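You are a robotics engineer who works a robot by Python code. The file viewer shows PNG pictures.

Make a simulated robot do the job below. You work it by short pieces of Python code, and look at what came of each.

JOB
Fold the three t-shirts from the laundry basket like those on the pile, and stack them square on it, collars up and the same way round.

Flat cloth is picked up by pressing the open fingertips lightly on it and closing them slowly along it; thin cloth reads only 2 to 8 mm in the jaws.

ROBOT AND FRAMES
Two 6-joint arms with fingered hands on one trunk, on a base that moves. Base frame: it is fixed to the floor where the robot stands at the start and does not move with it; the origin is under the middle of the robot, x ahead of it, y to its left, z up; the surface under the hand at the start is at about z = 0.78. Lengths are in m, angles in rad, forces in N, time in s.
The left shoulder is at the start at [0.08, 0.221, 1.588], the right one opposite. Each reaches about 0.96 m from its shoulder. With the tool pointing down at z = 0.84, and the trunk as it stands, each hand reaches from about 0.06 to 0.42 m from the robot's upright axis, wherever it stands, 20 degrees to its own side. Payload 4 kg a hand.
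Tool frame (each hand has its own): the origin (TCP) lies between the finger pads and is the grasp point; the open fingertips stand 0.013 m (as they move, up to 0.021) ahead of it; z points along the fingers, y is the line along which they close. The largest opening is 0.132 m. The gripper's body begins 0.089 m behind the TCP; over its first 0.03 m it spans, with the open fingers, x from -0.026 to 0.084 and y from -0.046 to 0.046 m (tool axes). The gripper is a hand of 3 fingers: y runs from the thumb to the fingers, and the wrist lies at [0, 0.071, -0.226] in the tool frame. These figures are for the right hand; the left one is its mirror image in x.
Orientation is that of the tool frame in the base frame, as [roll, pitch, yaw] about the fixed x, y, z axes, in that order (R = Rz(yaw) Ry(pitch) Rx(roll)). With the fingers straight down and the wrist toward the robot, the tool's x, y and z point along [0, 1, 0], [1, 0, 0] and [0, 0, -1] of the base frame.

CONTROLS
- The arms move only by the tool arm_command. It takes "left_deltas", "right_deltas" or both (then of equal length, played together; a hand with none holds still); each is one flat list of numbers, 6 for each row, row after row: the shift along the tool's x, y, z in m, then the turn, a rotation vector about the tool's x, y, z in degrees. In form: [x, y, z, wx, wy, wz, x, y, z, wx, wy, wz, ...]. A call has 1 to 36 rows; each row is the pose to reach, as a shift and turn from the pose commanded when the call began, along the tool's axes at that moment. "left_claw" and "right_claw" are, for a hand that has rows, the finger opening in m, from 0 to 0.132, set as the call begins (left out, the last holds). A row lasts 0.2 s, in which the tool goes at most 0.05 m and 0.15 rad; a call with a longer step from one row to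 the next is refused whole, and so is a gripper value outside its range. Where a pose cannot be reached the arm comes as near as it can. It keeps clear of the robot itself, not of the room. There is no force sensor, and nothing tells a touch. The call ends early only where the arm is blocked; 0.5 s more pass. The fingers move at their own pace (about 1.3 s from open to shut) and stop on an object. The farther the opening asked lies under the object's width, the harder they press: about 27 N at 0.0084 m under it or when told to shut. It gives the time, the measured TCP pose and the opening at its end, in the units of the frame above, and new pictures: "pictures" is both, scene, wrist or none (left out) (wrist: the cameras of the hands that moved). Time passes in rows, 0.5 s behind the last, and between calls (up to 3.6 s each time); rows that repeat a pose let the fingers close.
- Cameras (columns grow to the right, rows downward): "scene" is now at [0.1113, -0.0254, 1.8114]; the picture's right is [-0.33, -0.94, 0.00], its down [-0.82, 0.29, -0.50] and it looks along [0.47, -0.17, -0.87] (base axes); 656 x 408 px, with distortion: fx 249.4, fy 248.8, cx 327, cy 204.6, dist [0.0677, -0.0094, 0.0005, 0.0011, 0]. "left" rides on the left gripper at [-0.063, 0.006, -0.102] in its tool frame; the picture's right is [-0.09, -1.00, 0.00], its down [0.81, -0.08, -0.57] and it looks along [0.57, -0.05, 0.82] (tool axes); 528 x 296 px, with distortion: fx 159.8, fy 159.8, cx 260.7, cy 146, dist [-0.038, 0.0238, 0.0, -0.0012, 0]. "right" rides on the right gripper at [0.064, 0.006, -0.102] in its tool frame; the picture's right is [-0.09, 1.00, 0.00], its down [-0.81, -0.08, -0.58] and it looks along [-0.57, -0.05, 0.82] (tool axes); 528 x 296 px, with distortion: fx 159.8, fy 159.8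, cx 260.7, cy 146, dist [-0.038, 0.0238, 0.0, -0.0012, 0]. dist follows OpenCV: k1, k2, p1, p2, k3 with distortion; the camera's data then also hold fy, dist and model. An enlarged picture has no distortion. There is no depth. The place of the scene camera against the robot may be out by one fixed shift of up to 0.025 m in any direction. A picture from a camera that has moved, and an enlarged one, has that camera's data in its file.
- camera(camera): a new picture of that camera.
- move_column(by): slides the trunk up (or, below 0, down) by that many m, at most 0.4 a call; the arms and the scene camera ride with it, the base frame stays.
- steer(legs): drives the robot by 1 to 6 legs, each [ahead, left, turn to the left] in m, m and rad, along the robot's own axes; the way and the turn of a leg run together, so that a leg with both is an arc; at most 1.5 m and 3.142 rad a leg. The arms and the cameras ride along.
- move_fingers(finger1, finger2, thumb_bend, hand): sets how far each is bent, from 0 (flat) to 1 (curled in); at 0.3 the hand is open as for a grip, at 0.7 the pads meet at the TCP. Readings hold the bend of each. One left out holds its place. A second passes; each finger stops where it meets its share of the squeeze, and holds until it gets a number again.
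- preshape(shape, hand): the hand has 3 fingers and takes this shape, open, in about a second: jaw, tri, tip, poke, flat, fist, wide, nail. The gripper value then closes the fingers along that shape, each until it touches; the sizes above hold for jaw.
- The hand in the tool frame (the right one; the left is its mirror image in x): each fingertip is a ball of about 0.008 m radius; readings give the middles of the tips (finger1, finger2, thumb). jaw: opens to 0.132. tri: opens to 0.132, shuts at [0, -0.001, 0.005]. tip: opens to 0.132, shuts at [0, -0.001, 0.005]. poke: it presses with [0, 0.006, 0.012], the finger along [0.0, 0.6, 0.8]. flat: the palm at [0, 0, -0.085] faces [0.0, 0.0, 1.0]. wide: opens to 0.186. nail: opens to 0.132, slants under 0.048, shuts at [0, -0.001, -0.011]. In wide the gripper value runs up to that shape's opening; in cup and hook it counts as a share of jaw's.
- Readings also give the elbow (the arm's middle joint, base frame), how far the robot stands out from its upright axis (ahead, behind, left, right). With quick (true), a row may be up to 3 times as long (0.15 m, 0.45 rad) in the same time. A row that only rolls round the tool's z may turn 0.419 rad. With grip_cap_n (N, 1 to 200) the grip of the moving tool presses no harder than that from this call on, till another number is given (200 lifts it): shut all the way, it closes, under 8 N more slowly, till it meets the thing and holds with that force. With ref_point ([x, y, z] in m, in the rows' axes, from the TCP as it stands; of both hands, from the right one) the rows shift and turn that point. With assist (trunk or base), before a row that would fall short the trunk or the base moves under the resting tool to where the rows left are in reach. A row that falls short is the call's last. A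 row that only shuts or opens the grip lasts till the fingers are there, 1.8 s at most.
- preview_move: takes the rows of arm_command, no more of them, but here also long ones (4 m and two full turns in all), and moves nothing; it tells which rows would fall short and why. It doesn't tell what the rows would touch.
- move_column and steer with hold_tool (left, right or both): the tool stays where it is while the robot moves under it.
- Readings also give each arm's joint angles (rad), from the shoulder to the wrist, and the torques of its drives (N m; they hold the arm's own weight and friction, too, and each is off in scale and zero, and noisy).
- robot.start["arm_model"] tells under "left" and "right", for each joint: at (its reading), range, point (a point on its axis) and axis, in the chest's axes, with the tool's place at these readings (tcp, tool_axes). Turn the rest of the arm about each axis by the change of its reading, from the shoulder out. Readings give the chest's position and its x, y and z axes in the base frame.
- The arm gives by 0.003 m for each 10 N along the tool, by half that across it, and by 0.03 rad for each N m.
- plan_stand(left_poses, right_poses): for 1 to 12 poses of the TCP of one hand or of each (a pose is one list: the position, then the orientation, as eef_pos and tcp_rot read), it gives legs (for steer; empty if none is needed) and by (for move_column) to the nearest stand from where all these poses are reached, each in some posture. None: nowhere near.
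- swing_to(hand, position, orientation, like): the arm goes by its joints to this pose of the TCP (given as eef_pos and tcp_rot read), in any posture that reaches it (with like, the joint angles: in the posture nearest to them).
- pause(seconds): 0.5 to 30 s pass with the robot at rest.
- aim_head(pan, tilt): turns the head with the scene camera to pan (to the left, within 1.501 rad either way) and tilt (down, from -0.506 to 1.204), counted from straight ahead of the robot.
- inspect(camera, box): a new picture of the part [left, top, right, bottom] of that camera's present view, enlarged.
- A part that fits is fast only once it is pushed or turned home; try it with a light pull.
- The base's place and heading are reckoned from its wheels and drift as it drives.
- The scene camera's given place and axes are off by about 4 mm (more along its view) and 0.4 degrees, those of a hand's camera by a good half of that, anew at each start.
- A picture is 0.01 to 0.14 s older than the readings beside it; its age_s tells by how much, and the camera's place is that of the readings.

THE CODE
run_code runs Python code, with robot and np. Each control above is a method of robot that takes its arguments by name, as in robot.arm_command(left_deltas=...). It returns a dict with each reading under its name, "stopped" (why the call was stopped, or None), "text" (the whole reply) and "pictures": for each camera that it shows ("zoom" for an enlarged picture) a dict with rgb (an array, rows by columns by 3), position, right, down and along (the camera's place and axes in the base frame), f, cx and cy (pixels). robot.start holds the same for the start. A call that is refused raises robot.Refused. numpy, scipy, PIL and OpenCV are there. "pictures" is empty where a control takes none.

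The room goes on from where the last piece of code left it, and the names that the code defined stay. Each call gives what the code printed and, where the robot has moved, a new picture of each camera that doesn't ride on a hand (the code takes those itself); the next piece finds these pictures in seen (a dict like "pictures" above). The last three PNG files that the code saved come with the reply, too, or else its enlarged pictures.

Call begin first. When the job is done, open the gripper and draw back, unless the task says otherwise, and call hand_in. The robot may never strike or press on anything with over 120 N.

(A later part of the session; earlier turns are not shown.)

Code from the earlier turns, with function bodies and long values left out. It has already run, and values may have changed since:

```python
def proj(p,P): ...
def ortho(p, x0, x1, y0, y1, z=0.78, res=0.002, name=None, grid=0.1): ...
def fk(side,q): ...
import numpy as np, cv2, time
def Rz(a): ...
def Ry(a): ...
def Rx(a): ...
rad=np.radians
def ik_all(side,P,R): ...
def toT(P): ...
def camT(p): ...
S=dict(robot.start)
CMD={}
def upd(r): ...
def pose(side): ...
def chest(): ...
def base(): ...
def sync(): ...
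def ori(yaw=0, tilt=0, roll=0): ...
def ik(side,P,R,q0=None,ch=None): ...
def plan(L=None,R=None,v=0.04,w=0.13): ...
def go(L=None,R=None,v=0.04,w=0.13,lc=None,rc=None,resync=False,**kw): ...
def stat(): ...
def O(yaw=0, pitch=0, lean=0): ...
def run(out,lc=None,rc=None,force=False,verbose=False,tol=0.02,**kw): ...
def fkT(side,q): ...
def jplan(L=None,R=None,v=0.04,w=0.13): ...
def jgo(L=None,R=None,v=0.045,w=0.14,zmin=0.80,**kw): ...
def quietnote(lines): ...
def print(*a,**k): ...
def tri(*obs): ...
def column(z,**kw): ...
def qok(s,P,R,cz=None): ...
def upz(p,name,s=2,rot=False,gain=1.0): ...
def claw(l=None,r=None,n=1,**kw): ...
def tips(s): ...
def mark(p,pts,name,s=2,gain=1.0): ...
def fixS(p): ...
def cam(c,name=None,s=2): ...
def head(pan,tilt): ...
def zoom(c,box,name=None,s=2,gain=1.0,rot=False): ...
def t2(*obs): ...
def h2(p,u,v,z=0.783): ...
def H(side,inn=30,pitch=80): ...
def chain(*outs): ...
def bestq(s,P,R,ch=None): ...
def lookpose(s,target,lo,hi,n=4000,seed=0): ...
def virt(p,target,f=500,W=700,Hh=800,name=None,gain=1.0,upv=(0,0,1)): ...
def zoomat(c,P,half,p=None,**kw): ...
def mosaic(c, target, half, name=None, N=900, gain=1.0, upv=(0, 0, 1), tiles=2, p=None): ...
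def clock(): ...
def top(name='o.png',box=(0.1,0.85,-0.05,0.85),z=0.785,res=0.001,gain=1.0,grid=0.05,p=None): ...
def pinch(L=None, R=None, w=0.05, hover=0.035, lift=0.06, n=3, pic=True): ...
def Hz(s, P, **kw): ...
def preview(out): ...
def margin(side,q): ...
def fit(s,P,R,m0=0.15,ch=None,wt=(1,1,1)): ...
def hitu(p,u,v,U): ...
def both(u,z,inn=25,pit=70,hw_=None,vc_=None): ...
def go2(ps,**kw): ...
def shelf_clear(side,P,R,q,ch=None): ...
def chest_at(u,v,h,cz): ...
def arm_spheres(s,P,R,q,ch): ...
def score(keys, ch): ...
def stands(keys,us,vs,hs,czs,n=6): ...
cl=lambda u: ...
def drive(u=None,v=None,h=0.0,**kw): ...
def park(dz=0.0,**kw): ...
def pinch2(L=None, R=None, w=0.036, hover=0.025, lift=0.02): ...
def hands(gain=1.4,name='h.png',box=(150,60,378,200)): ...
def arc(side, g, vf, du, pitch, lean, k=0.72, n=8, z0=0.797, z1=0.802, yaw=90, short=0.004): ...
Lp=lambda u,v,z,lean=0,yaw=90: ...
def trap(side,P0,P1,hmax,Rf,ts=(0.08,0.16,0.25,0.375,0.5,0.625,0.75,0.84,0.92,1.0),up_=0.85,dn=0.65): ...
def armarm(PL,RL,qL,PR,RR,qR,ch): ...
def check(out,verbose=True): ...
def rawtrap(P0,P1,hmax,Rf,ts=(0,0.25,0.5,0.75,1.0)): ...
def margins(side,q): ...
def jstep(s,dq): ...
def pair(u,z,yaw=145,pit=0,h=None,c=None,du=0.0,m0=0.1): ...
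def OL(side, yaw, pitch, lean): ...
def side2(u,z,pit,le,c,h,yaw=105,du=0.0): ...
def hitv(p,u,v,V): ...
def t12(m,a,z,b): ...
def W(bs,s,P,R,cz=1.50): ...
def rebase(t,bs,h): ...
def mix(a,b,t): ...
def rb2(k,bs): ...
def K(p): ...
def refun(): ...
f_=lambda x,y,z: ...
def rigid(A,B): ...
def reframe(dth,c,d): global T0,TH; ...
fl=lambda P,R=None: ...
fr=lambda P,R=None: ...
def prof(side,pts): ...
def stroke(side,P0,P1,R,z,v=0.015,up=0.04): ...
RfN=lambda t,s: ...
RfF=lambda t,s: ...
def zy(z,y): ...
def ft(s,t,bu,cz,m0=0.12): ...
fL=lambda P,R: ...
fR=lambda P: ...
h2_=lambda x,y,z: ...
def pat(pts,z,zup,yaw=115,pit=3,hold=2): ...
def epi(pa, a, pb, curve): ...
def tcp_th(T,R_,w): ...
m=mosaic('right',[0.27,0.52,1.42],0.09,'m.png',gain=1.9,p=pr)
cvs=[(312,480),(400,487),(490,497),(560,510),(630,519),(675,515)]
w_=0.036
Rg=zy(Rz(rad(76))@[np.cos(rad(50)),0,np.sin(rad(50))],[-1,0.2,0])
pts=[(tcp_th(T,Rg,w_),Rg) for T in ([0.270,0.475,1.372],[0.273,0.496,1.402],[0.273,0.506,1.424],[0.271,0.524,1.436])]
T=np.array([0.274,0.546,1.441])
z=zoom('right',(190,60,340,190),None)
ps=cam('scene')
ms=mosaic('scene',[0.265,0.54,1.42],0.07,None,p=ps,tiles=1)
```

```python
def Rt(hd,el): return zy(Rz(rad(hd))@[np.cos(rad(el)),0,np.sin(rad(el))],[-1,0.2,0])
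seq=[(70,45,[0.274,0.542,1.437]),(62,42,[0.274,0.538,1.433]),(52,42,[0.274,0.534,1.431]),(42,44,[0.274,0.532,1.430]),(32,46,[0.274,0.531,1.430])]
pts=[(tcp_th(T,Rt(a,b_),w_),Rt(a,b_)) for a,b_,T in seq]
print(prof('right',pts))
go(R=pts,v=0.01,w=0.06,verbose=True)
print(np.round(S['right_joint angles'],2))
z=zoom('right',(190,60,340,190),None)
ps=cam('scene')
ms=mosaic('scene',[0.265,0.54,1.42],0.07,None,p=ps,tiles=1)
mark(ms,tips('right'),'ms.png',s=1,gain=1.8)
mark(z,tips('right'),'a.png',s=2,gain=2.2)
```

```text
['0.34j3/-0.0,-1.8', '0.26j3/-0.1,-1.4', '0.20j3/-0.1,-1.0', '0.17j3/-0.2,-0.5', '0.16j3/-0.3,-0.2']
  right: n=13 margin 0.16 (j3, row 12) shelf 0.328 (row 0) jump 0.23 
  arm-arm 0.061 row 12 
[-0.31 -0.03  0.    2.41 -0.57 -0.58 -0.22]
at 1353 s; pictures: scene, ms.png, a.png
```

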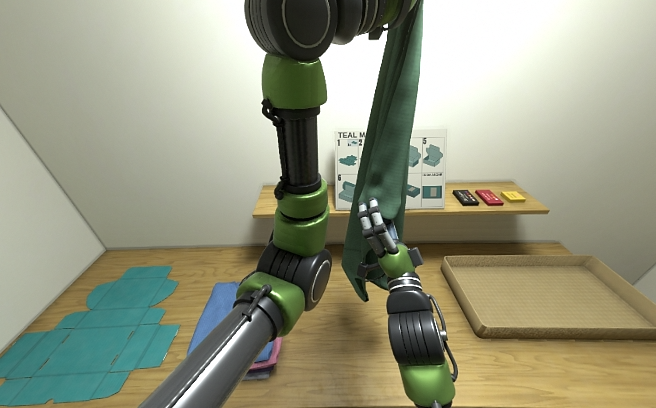

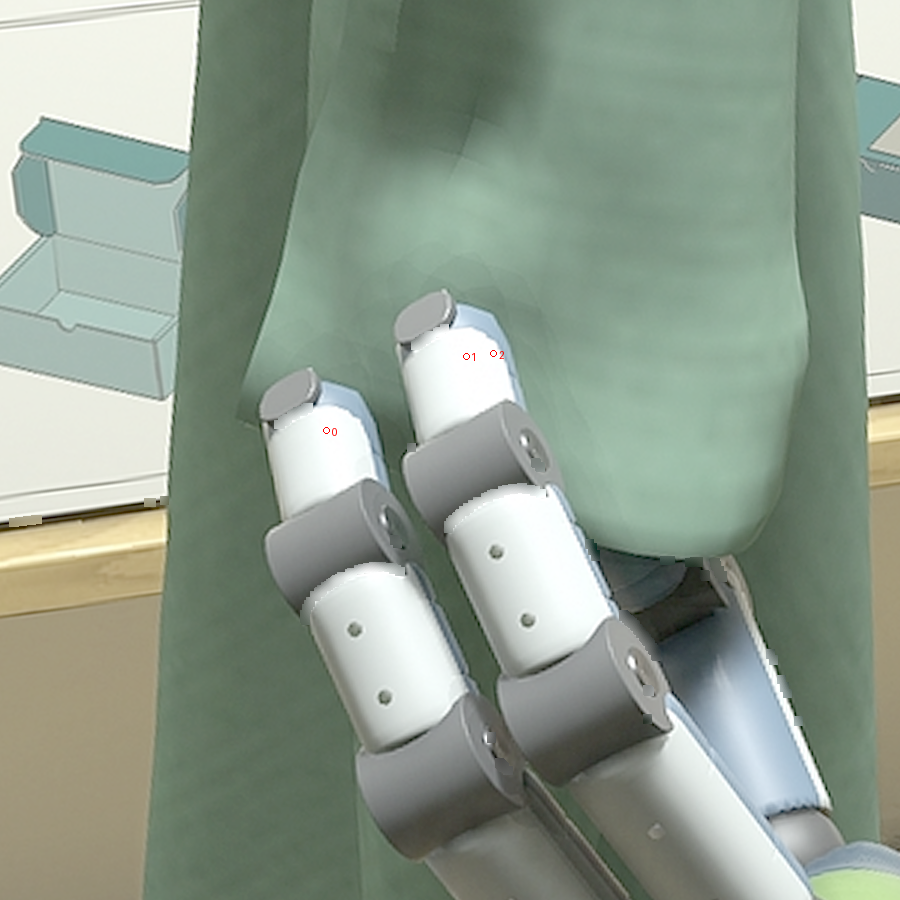

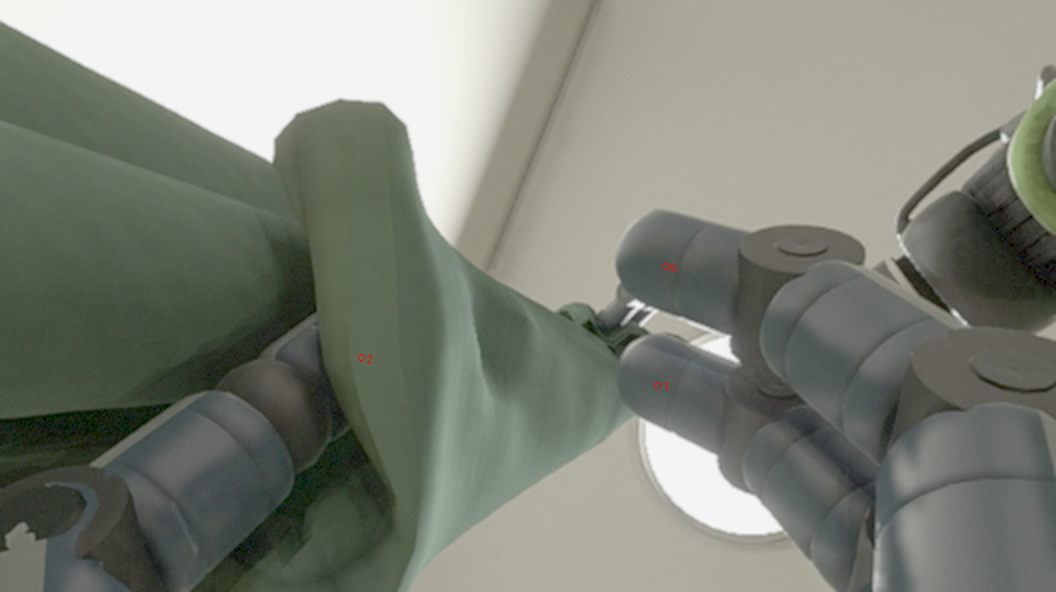

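```python
print(t12(ms,(238,418),z,(375,102)))
Rg=Rt(30,48)
go(R=[(tcp_th([0.283,0.535,1.426],Rg,w_),Rg),(tcp_th([0.288,0.552,1.430],Rg,w_),Rg),(tcp_th([0.286,0.554,1.440],Rg,w_),Rg)],v=0.008)
z=zoom('right',(190,60,340,190),None)
ps=cam('scene')
ms=mosaic('scene',[0.265,0.54,1.42],0.07,None,p=ps,tiles=1)
mark(ms,tips('right'),'ms.png',s=1,gain=1.8)
mark(z,tips('right'),'a.png',s=2,gain=2.2)
print(tips('right').round(3))
```

```text
(array([0.281 , 0.5709, 1.4199]), [0.0002, 0.0002])
[[0.247 0.586 1.458]
 [0.244 0.566 1.469]
 [0.287 0.553 1.44 ]]
at 1356 s; pictures: scene, ms.png, a.png
```

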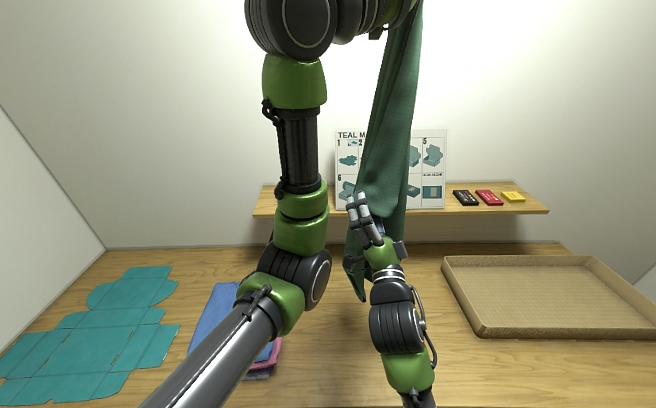

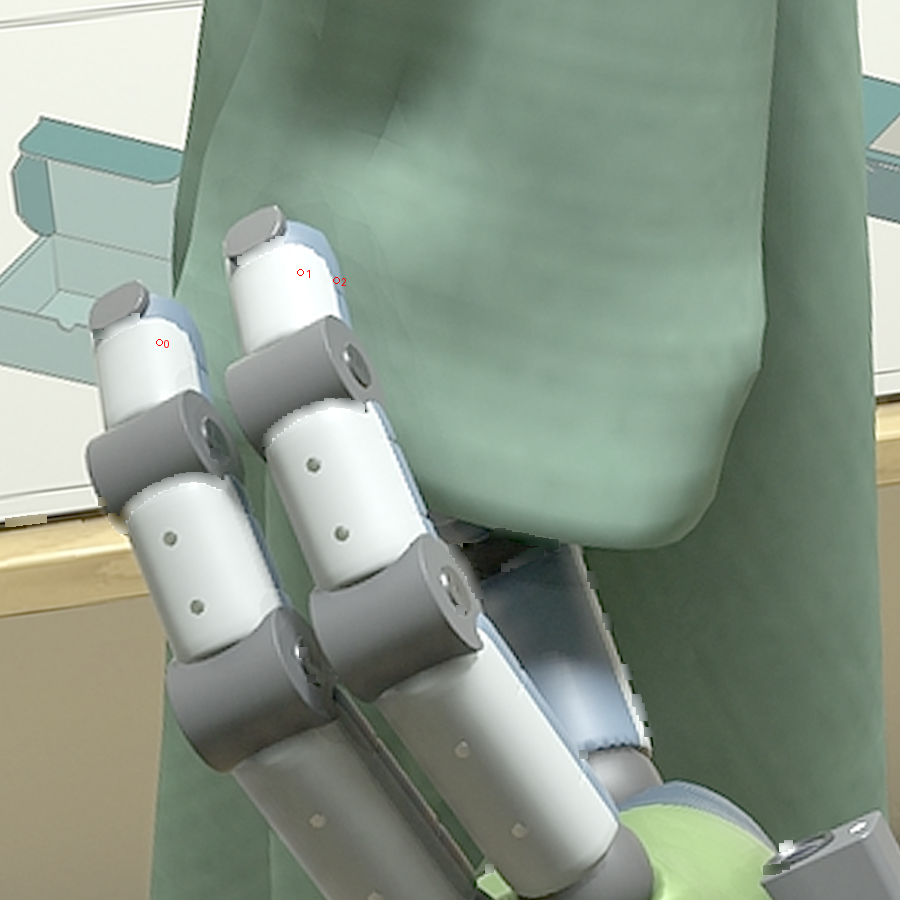

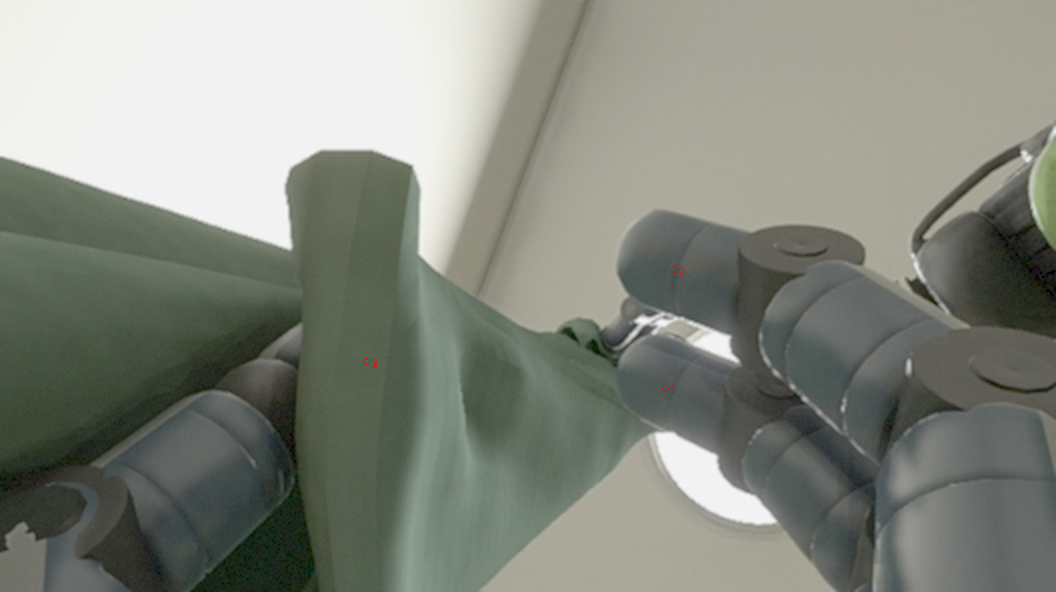

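```python
T=np.array([0.284,0.557,1.441])
run({'right':[(tcp_th(T+np.array([-0.008,0.002,0])*(1-f_),Rg,w_*f_),Rg) for f_ in (0.85,0.65,0.45,0.3,0.2,0.2,0.2)]},rc=0.0)
print(S['right_width'],S['right_bend'])
go(R=[(CMD['right'][0]+[-0.025,-0.03,0.01],Rt(42,44)),(CMD['right'][0]+[-0.03,-0.08,0.03],Rt(60,38))],v=0.02,w=0.07,verbose=True)
print(S['right_width'],S['right_bend'],np.round(S['right_joint angles'],2))
z=zoom('right',(190,60,340,190),'a.png',gain=2.2)
ps=cam('scene','s.png')
```

```text
0.0 [0.71, 0.71, 0.7]
  right: n=7 margin 0.11 (j3, row 3) shelf 0.338 (row 0) jump 0.26 
  arm-arm 0.055 row 0 
0.0 [0.71, 0.71, 0.7] [ 0.15  0.09  0.    2.44  0.72 -0.68 -1.4 ]
at 1362 s; pictures: scene, a.png, s.png
```

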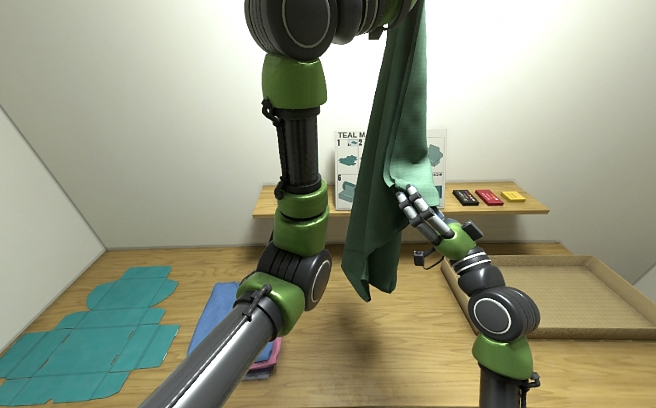

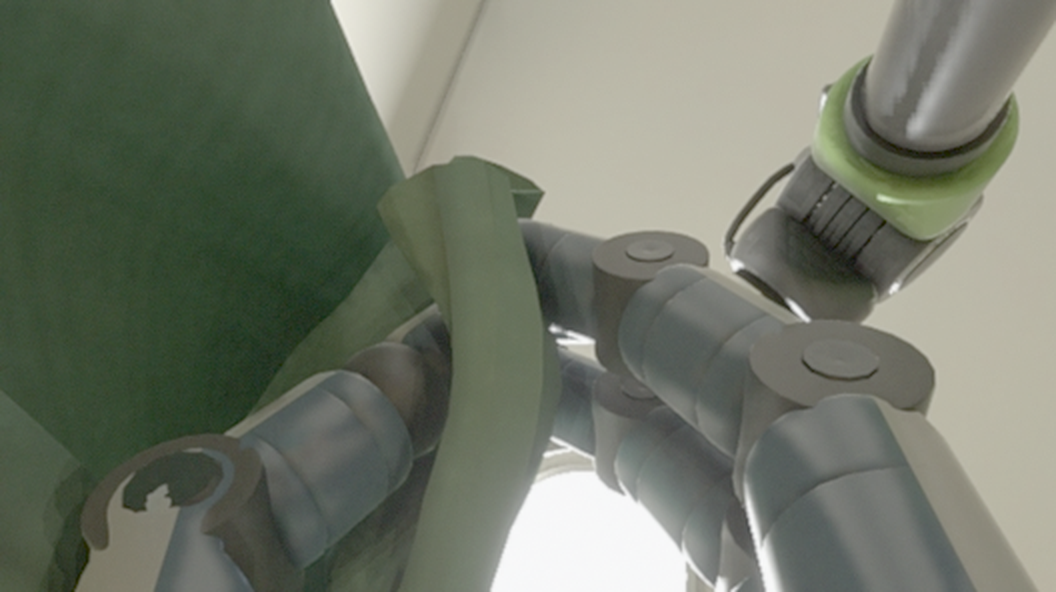

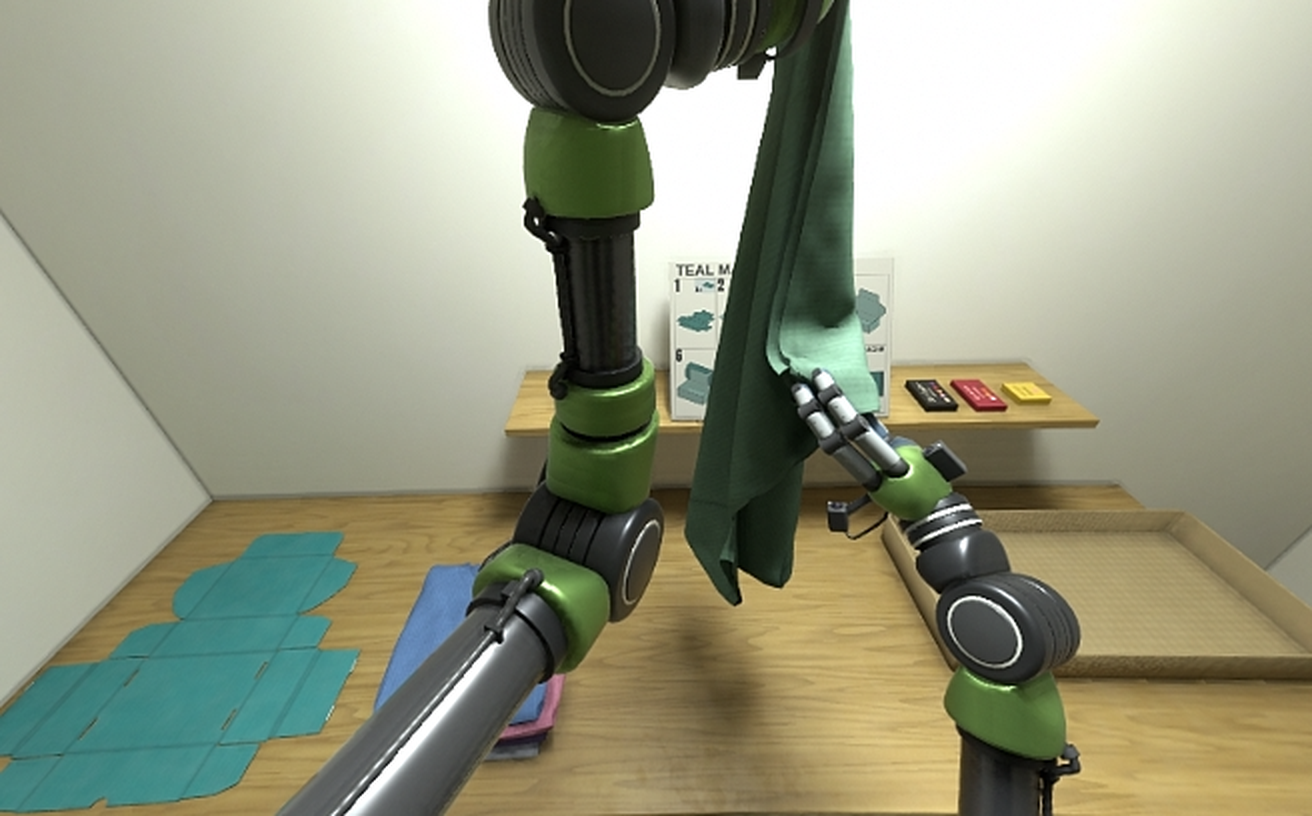

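```python
tl=fit('left',[0.30,0.77,1.65],H('left',35,82)); tr=fit('right',[0.30,0.40,1.65],H('right',35,82))
o=jplan(L=tl,R=tr,w=0.13)
dist=[round(float(np.linalg.norm(a[0]-b_[0])),3) for a,b_ in zip(o['left'],o['right'])]
print(dist); print(np.array([P for P,_ in o['right']]).round(2)[::3]); print(np.array([P for P,_ in o['left']]).round(2)[::3])
if max(dist)<0.385:
    run(o,verbose=True)
    print(S['left_bend'],S['right_bend'])
    ps=cam('scene','s.png'); hands()
```

```text
[0.317, 0.303, 0.291, 0.28, 0.272, 0.265, 0.261, 0.258, 0.258, 0.259, 0.261, 0.265, 0.27, 0.275, 0.28, 0.286, 0.293, 0.299, 0.305, 0.311, 0.317, 0.324, 0.33, 0.337, 0.344, 0.352, 0.36, 0.37]
[[0.24 0.48 1.49]
 [0.25 0.45 1.53]
 [0.27 0.43 1.56]
 [0.29 0.41 1.59]
 [0.31 0.4  1.62]
 [0.33 0.39 1.63]
 [0.34 0.39 1.65]
 [0.34 0.4  1.65]
 [0.32 0.4  1.65]
 [0.3  0.4  1.65]]
[[0.35 0.54 1.78]
 [0.36 0.57 1.76]
 [0.36 0.59 1.75]
 [0.36 0.62 1.74]
 [0.36 0.64 1.72]
 [0.35 0.67 1.71]
 [0.34 0.69 1.69]
 [0.33 0.72 1.68]
 [0.32 0.74 1.66]
 [0.3  0.77 1.65]]
  left: n=28 margin 0.33 (j5, row 27) shelf 0.336 (row 18) jump 0.04 
  right: n=28 margin 0.15 (j3, row 0) shelf 0.307 (row 11) jump 0.11 
  arm-arm 0.142 row 0 
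[0.7, 0.71, 0.7] [0.71, 0.71, 0.7]
at 1374 s; pictures: scene, s.png, h.png
```

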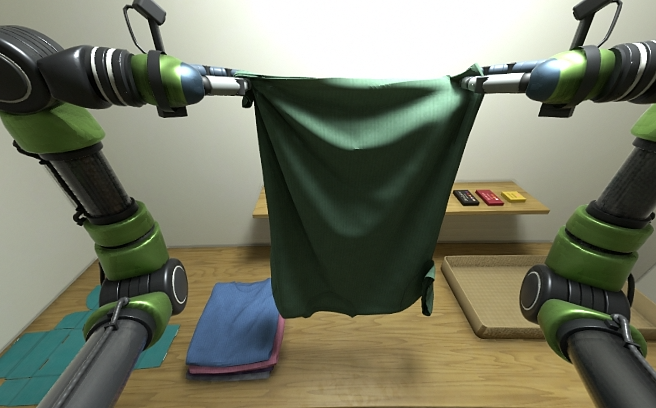

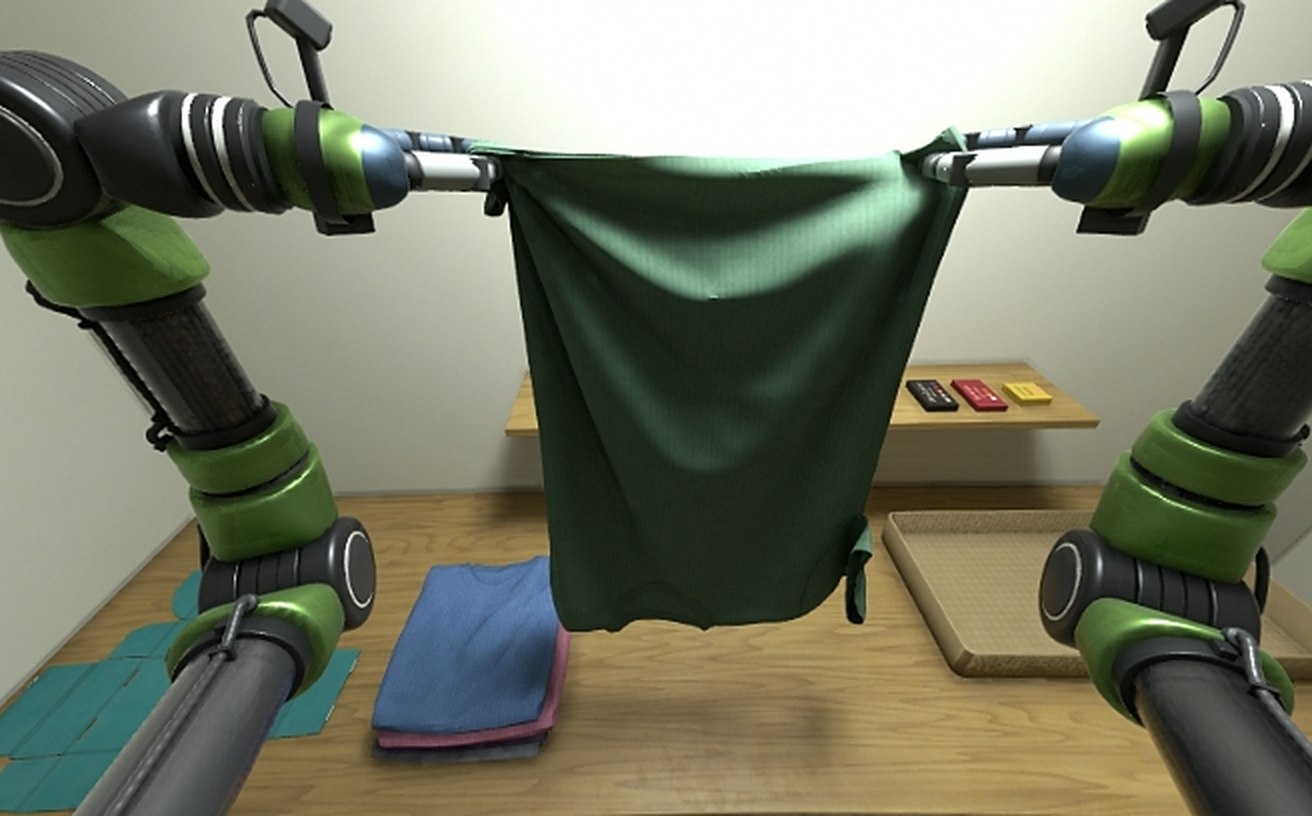

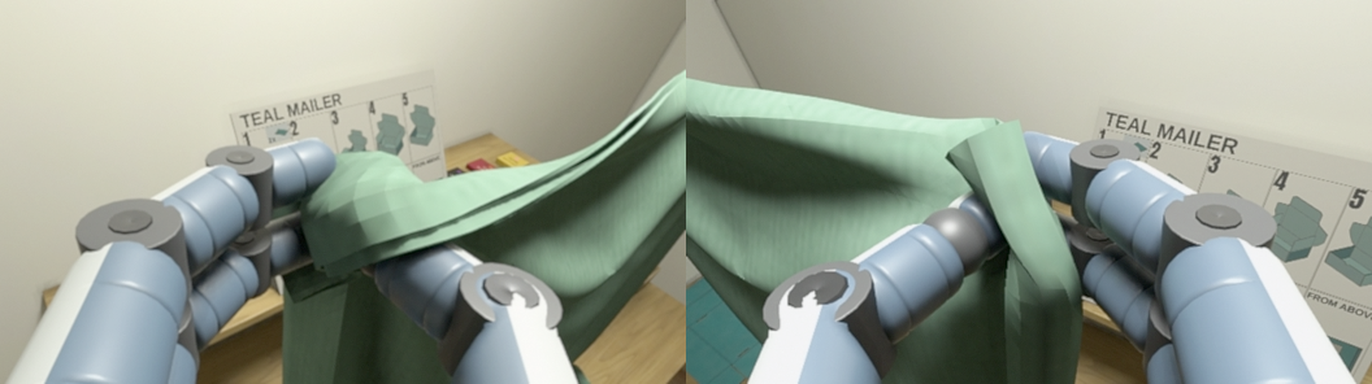

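```python
ms=mosaic('scene',[0.30,0.58,1.10],0.28,'ms.png',gain=2.0,p=ps)
print(clock()); stat()
```

```text
wall 14530 sim 1372.3 09:50
None
left [0.2996 0.7725 1.6484] err [-0.0004  0.0025 -0.0016] ang 0.006 w 0.0001 q [ 0.3   1.15  0.    2.03  1.61 -1.68  1.69]
right [0.3015 0.3999 1.6486] err [ 0.0015 -0.0001 -0.0014] ang 0.004 w 0.0 q [ 0.47  1.15  0.    1.93  1.78 -1.69  1.6 ]
base [-0.295  0.622  0.001] chest z 1.4608 t 1372.3
at 1376 s; pictures: ms.png
```

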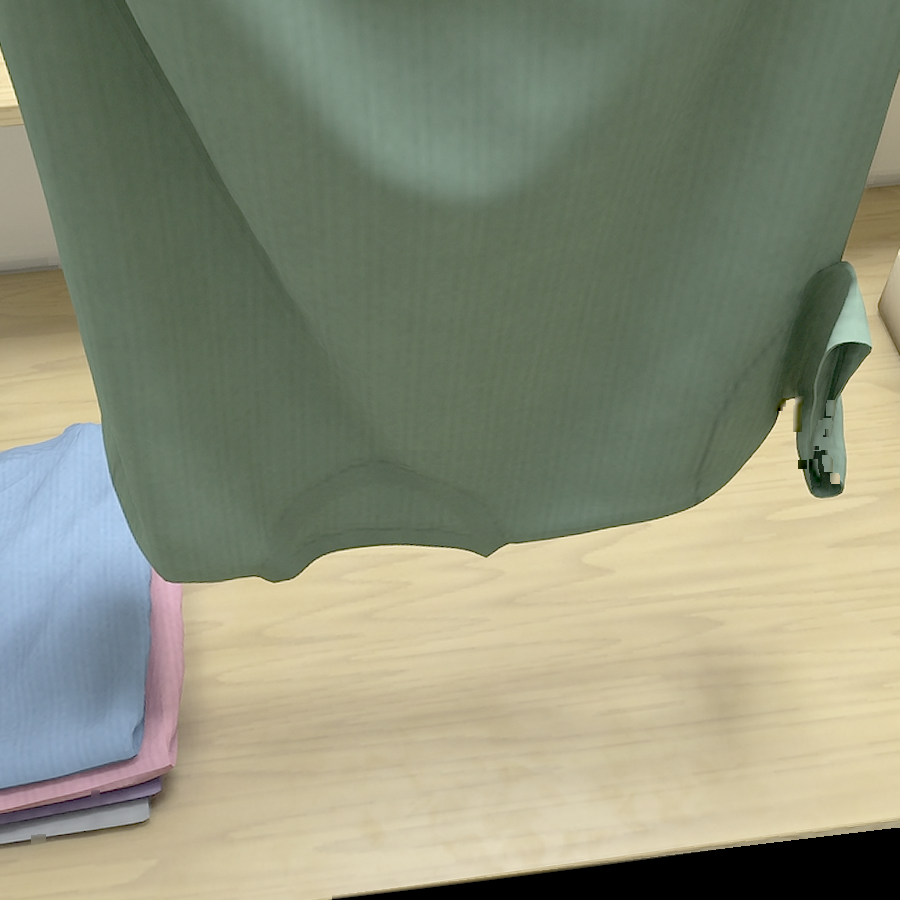

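```python
vc=0.622; hw=0.19
go2([both(0.22,1.58,35,78)],verbose=True)
drive(-0.42,0.44,0); column(1.40)
vc=0.44
go2([both(0.08,1.40,32,72),both(0.08,1.22,30,60)],verbose=True)
head(0,0.85)
print(S['left_bend'],S['right_bend']); stat()
ps=cam('scene','s.png'); hands()
```

```text
left: n=3 margin 0.29 (j3, row 2) shelf 0.318 (row 2) jump 0.09 
  right: n=3 margin 0.29 (j3, row 2) shelf 0.364 (row 0) jump 0.11 
  arm-arm 0.339 row 0 
  left: n=9 margin 0.12 (j3, row 6) shelf 0.526 (row 0) jump 0.11 
  right: n=9 margin 0.12 (j3, row 6) shelf 0.526 (row 0) jump 0.11 
  arm-arm 0.337 row 8 
[0.7, 0.71, 0.7] [0.71, 0.71, 0.7]
left [0.0797 0.6294 1.2175] err [-0.0003 -0.0006 -0.0025] ang 0.004 w 0.0001 q [ 0.44  0.16  0.    2.43  1.54 -1.86  1.35]
right [0.0806 0.2481 1.22  ] err [ 0.0006 -0.0019  0.    ] ang 0.005 w 0.0 q [ 0.48  0.16  0.    2.42  1.57 -1.87  1.35]
base [-0.424  0.44   0.003] chest z 1.3996 t 1386.7
at 1388 s; pictures: scene, s.png, h.png
```

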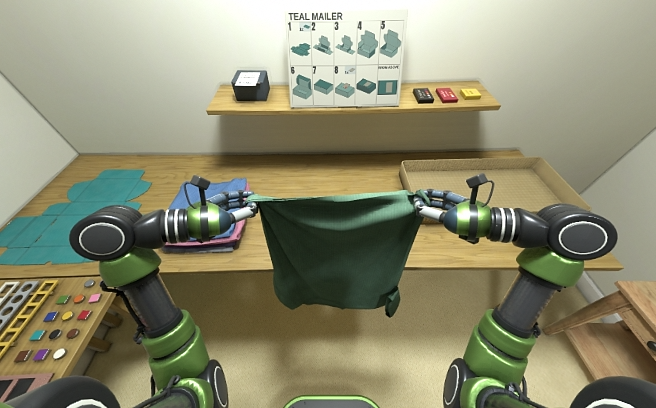

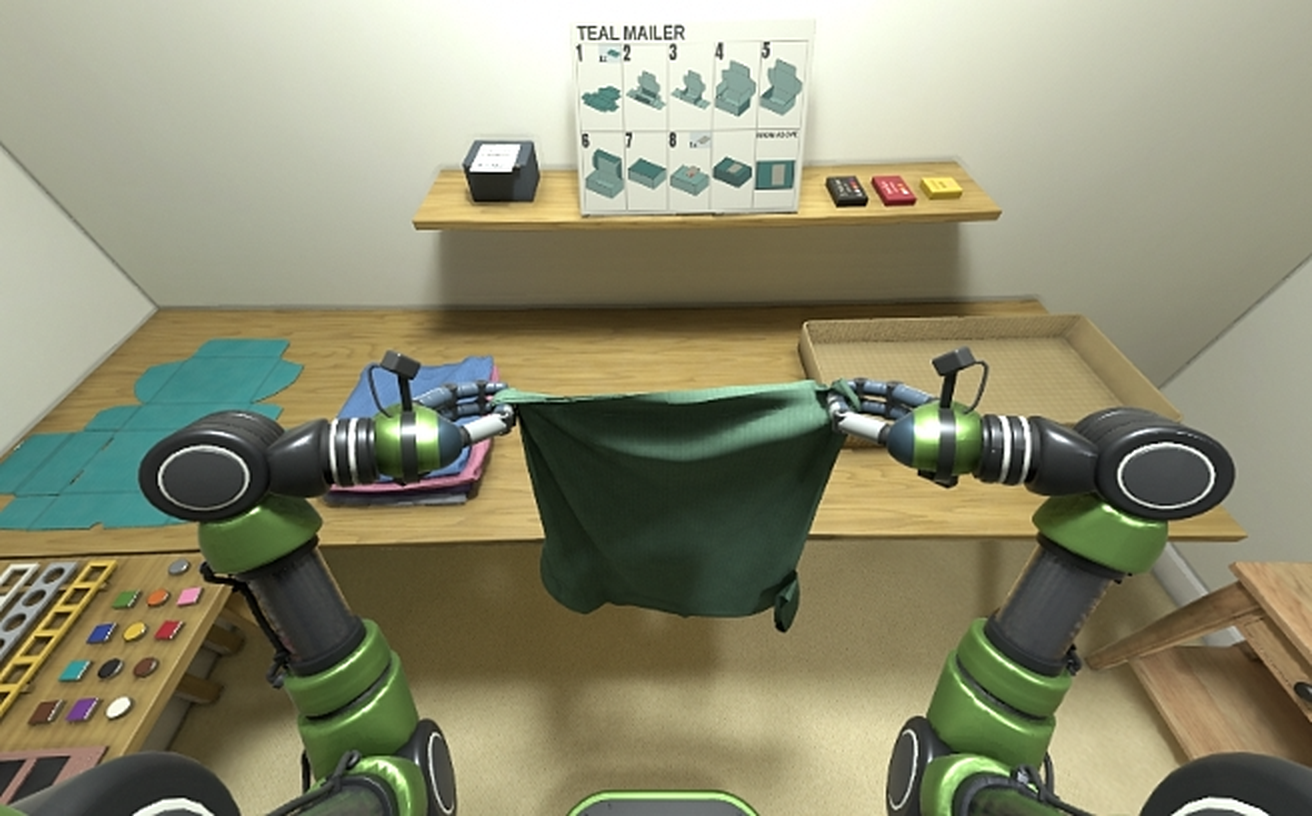

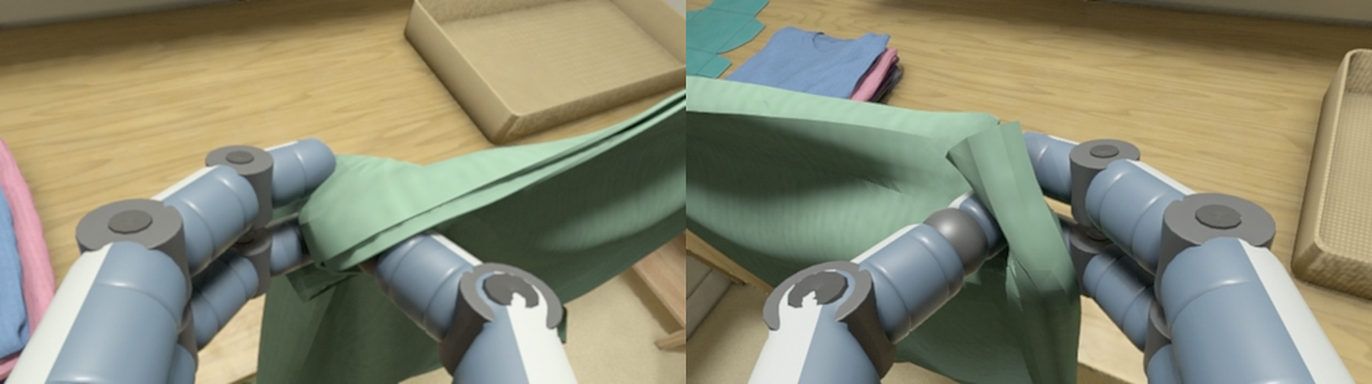

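```python
hw=0.19
a=both(0.085,1.03,25,40); b=(fit('left',[0.085,0.63,1.0],H('left',40,12)),fit('right',[0.085,0.25,1.0],H('right',20,40)))
print(b[0][1][:,2].round(2))
go2([a,b],verbose=True)
print(S['left_bend'],S['right_bend'])
ps=cam('scene','s.png'); hands()
z=zoomat('scene',[0.085,0.62,0.98],0.1,p=ps,name='a.png',gain=1.6)
```

```text
[ 0.59 -0.07 -0.81]
  left: n=7 margin 0.11 (j5, row 1) shelf 0.532 (row 6) jump 0.12 
  right: n=7 margin 0.11 (j5, row 1) shelf 0.536 (row 6) jump 0.10 
  arm-arm 0.290 row 6 
[0.7, 0.71, 0.7] [0.71, 0.71, 0.7]
at 1393 s; pictures: scene, s.png, h.png, a.png
```

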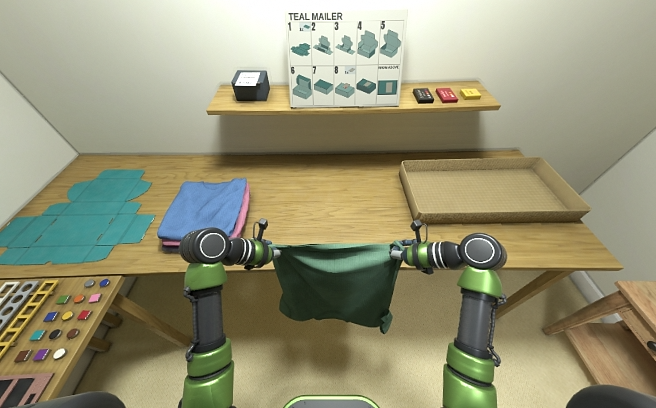

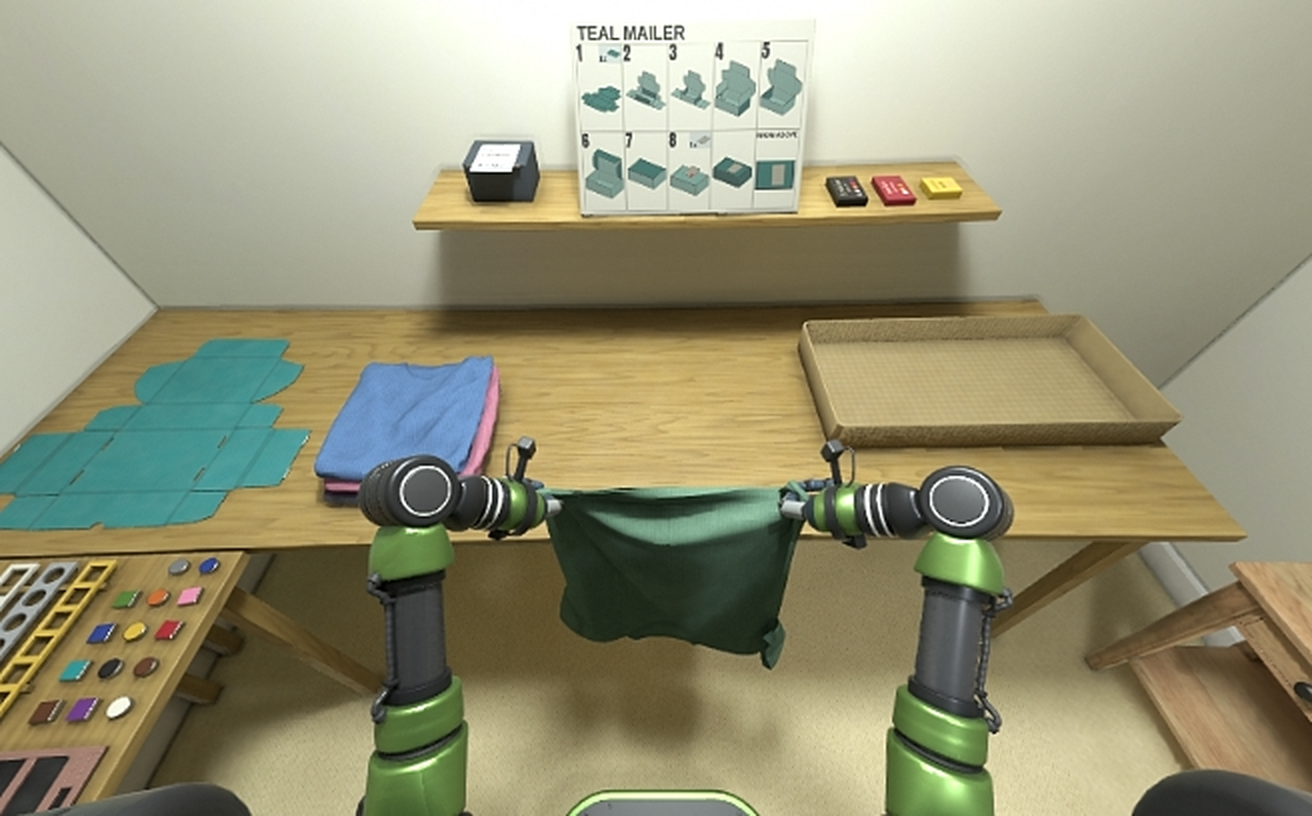

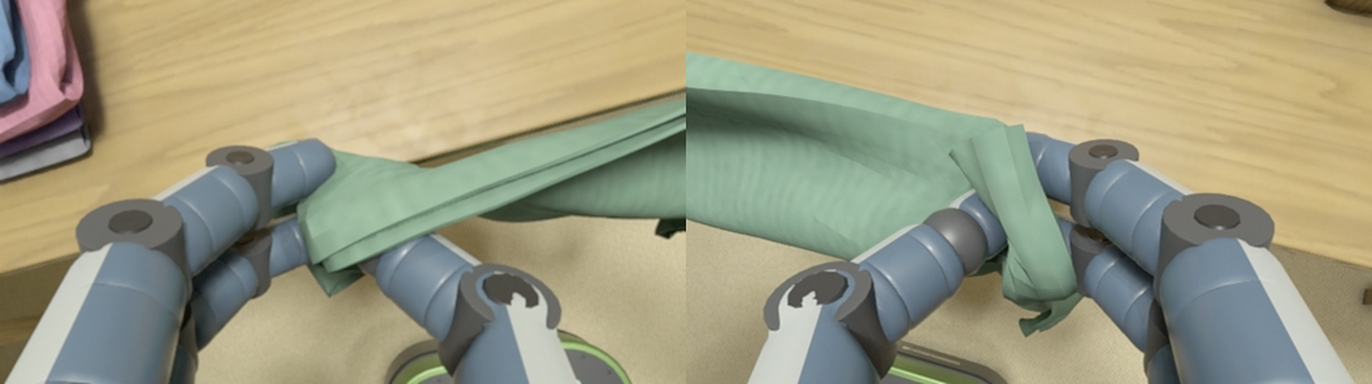

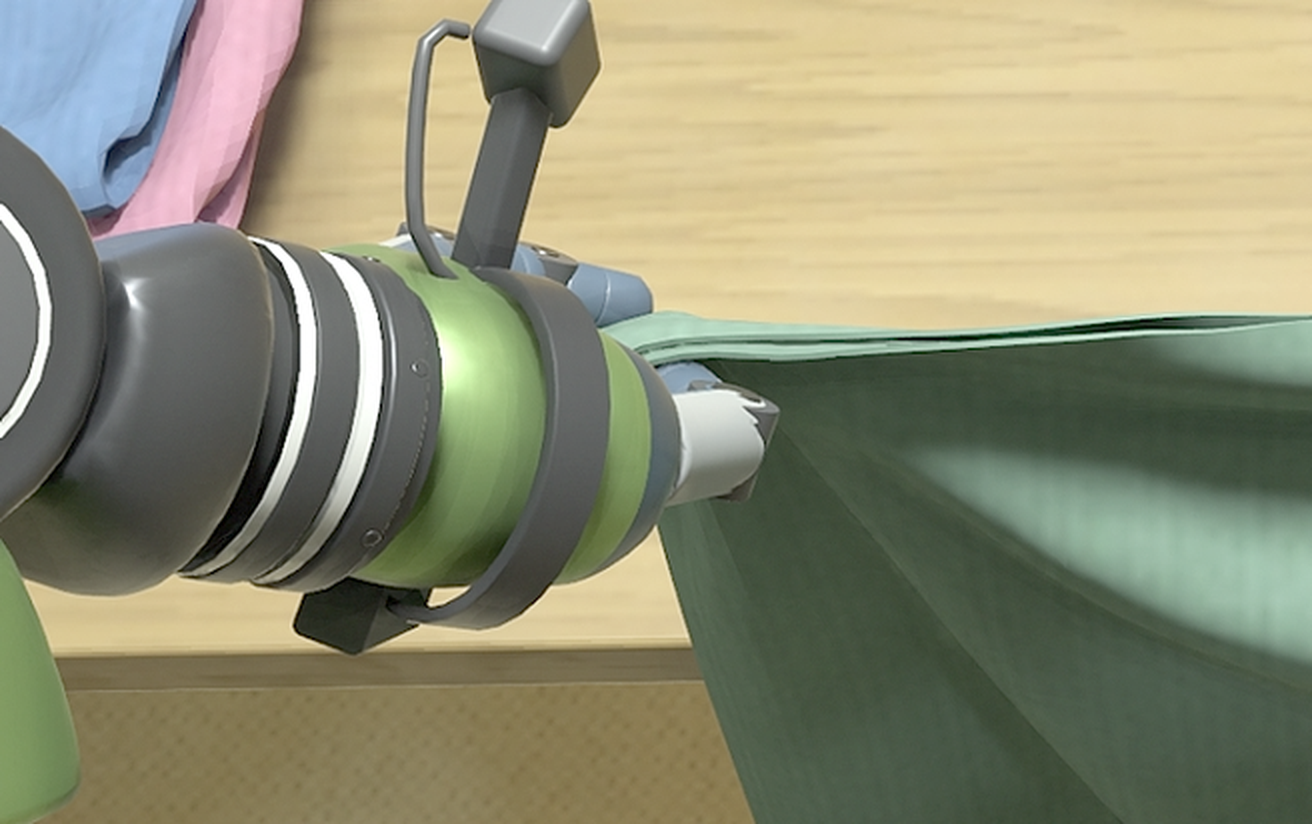

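```python
z=zoom('left',(170,90,420,296),'a.png',gain=1.8)
z=zoom('right',(110,90,360,296),'b.png',gain=1.8)
z=zoomat('scene',[0.09,0.44,0.5],0.36,p=ps,name='c.png',gain=1.8)
```

```text
at 1393 s; pictures: a.png, b.png, c.png
```

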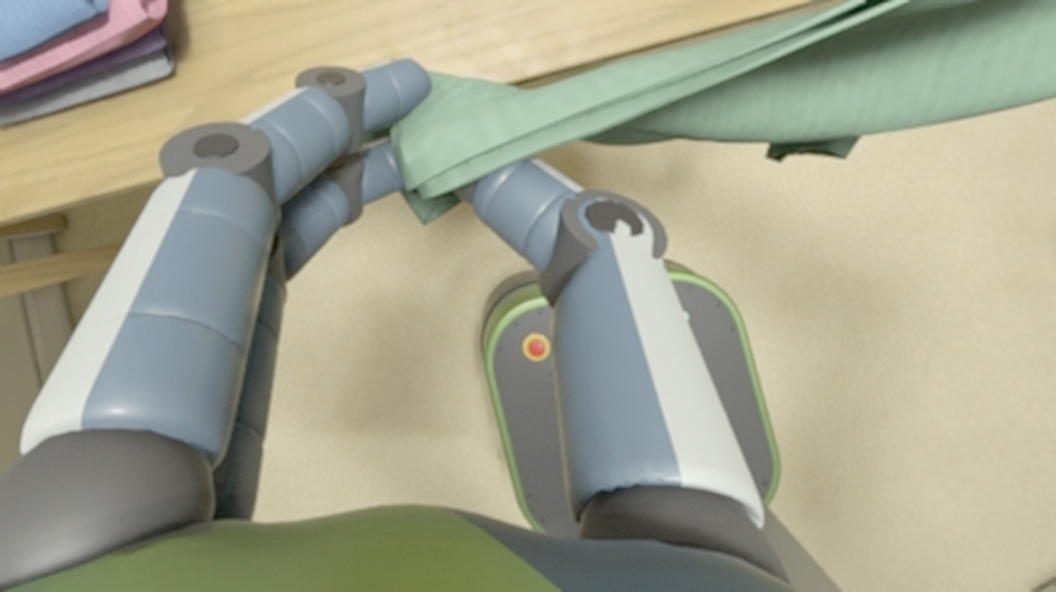

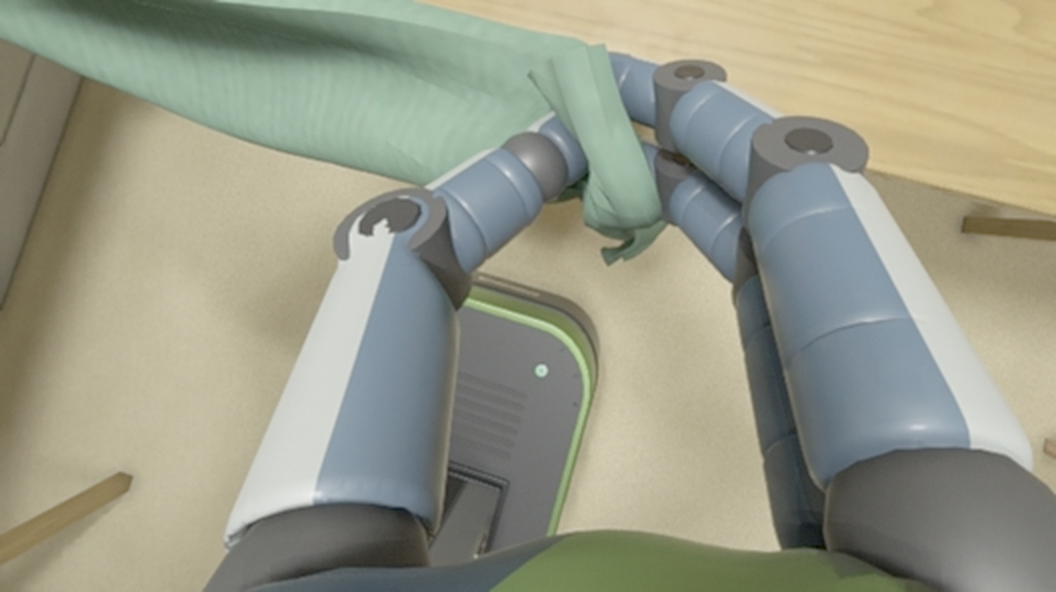

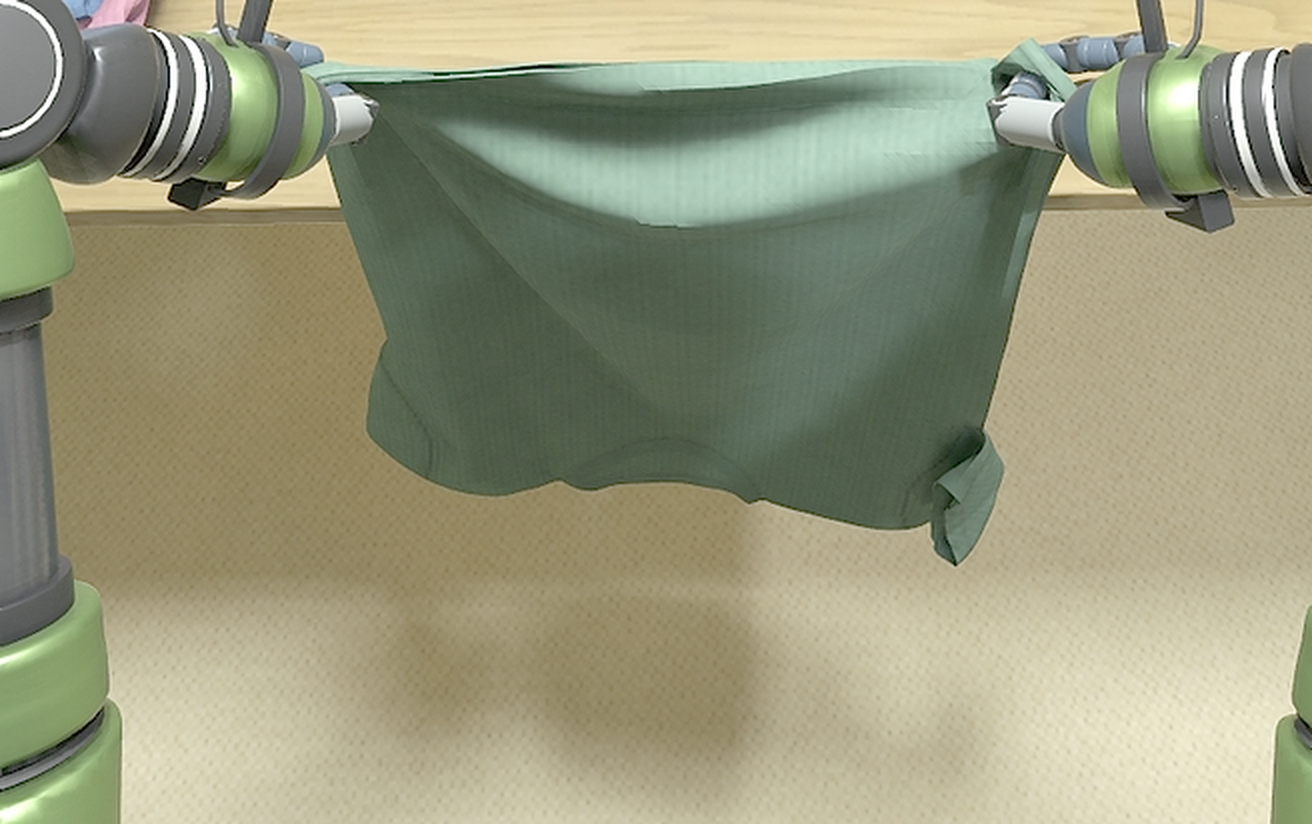

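```python
hw=0.191
go2([both(0.13,0.96,15,42),both(0.22,0.91,10,45),both(0.32,0.86,5,45)],verbose=True)
ps=cam('scene','s.png')
top('o.png',box=(0.05,0.85,-0.05,1.2),p=ps,res=0.0012,gain=1.2)
print(S['left_bend'],S['right_bend'])
```

```text
left: n=8 margin 0.25 (j5, row 0) shelf 0.154 (row 7) jump 0.19 
  right: n=8 margin 0.25 (j5, row 0) shelf 0.154 (row 7) jump 0.19 
  arm-arm 0.292 row 0 
[0.7, 0.71, 0.7] [0.71, 0.71, 0.7]
at 1396 s; pictures: scene, s.png, o.png
```

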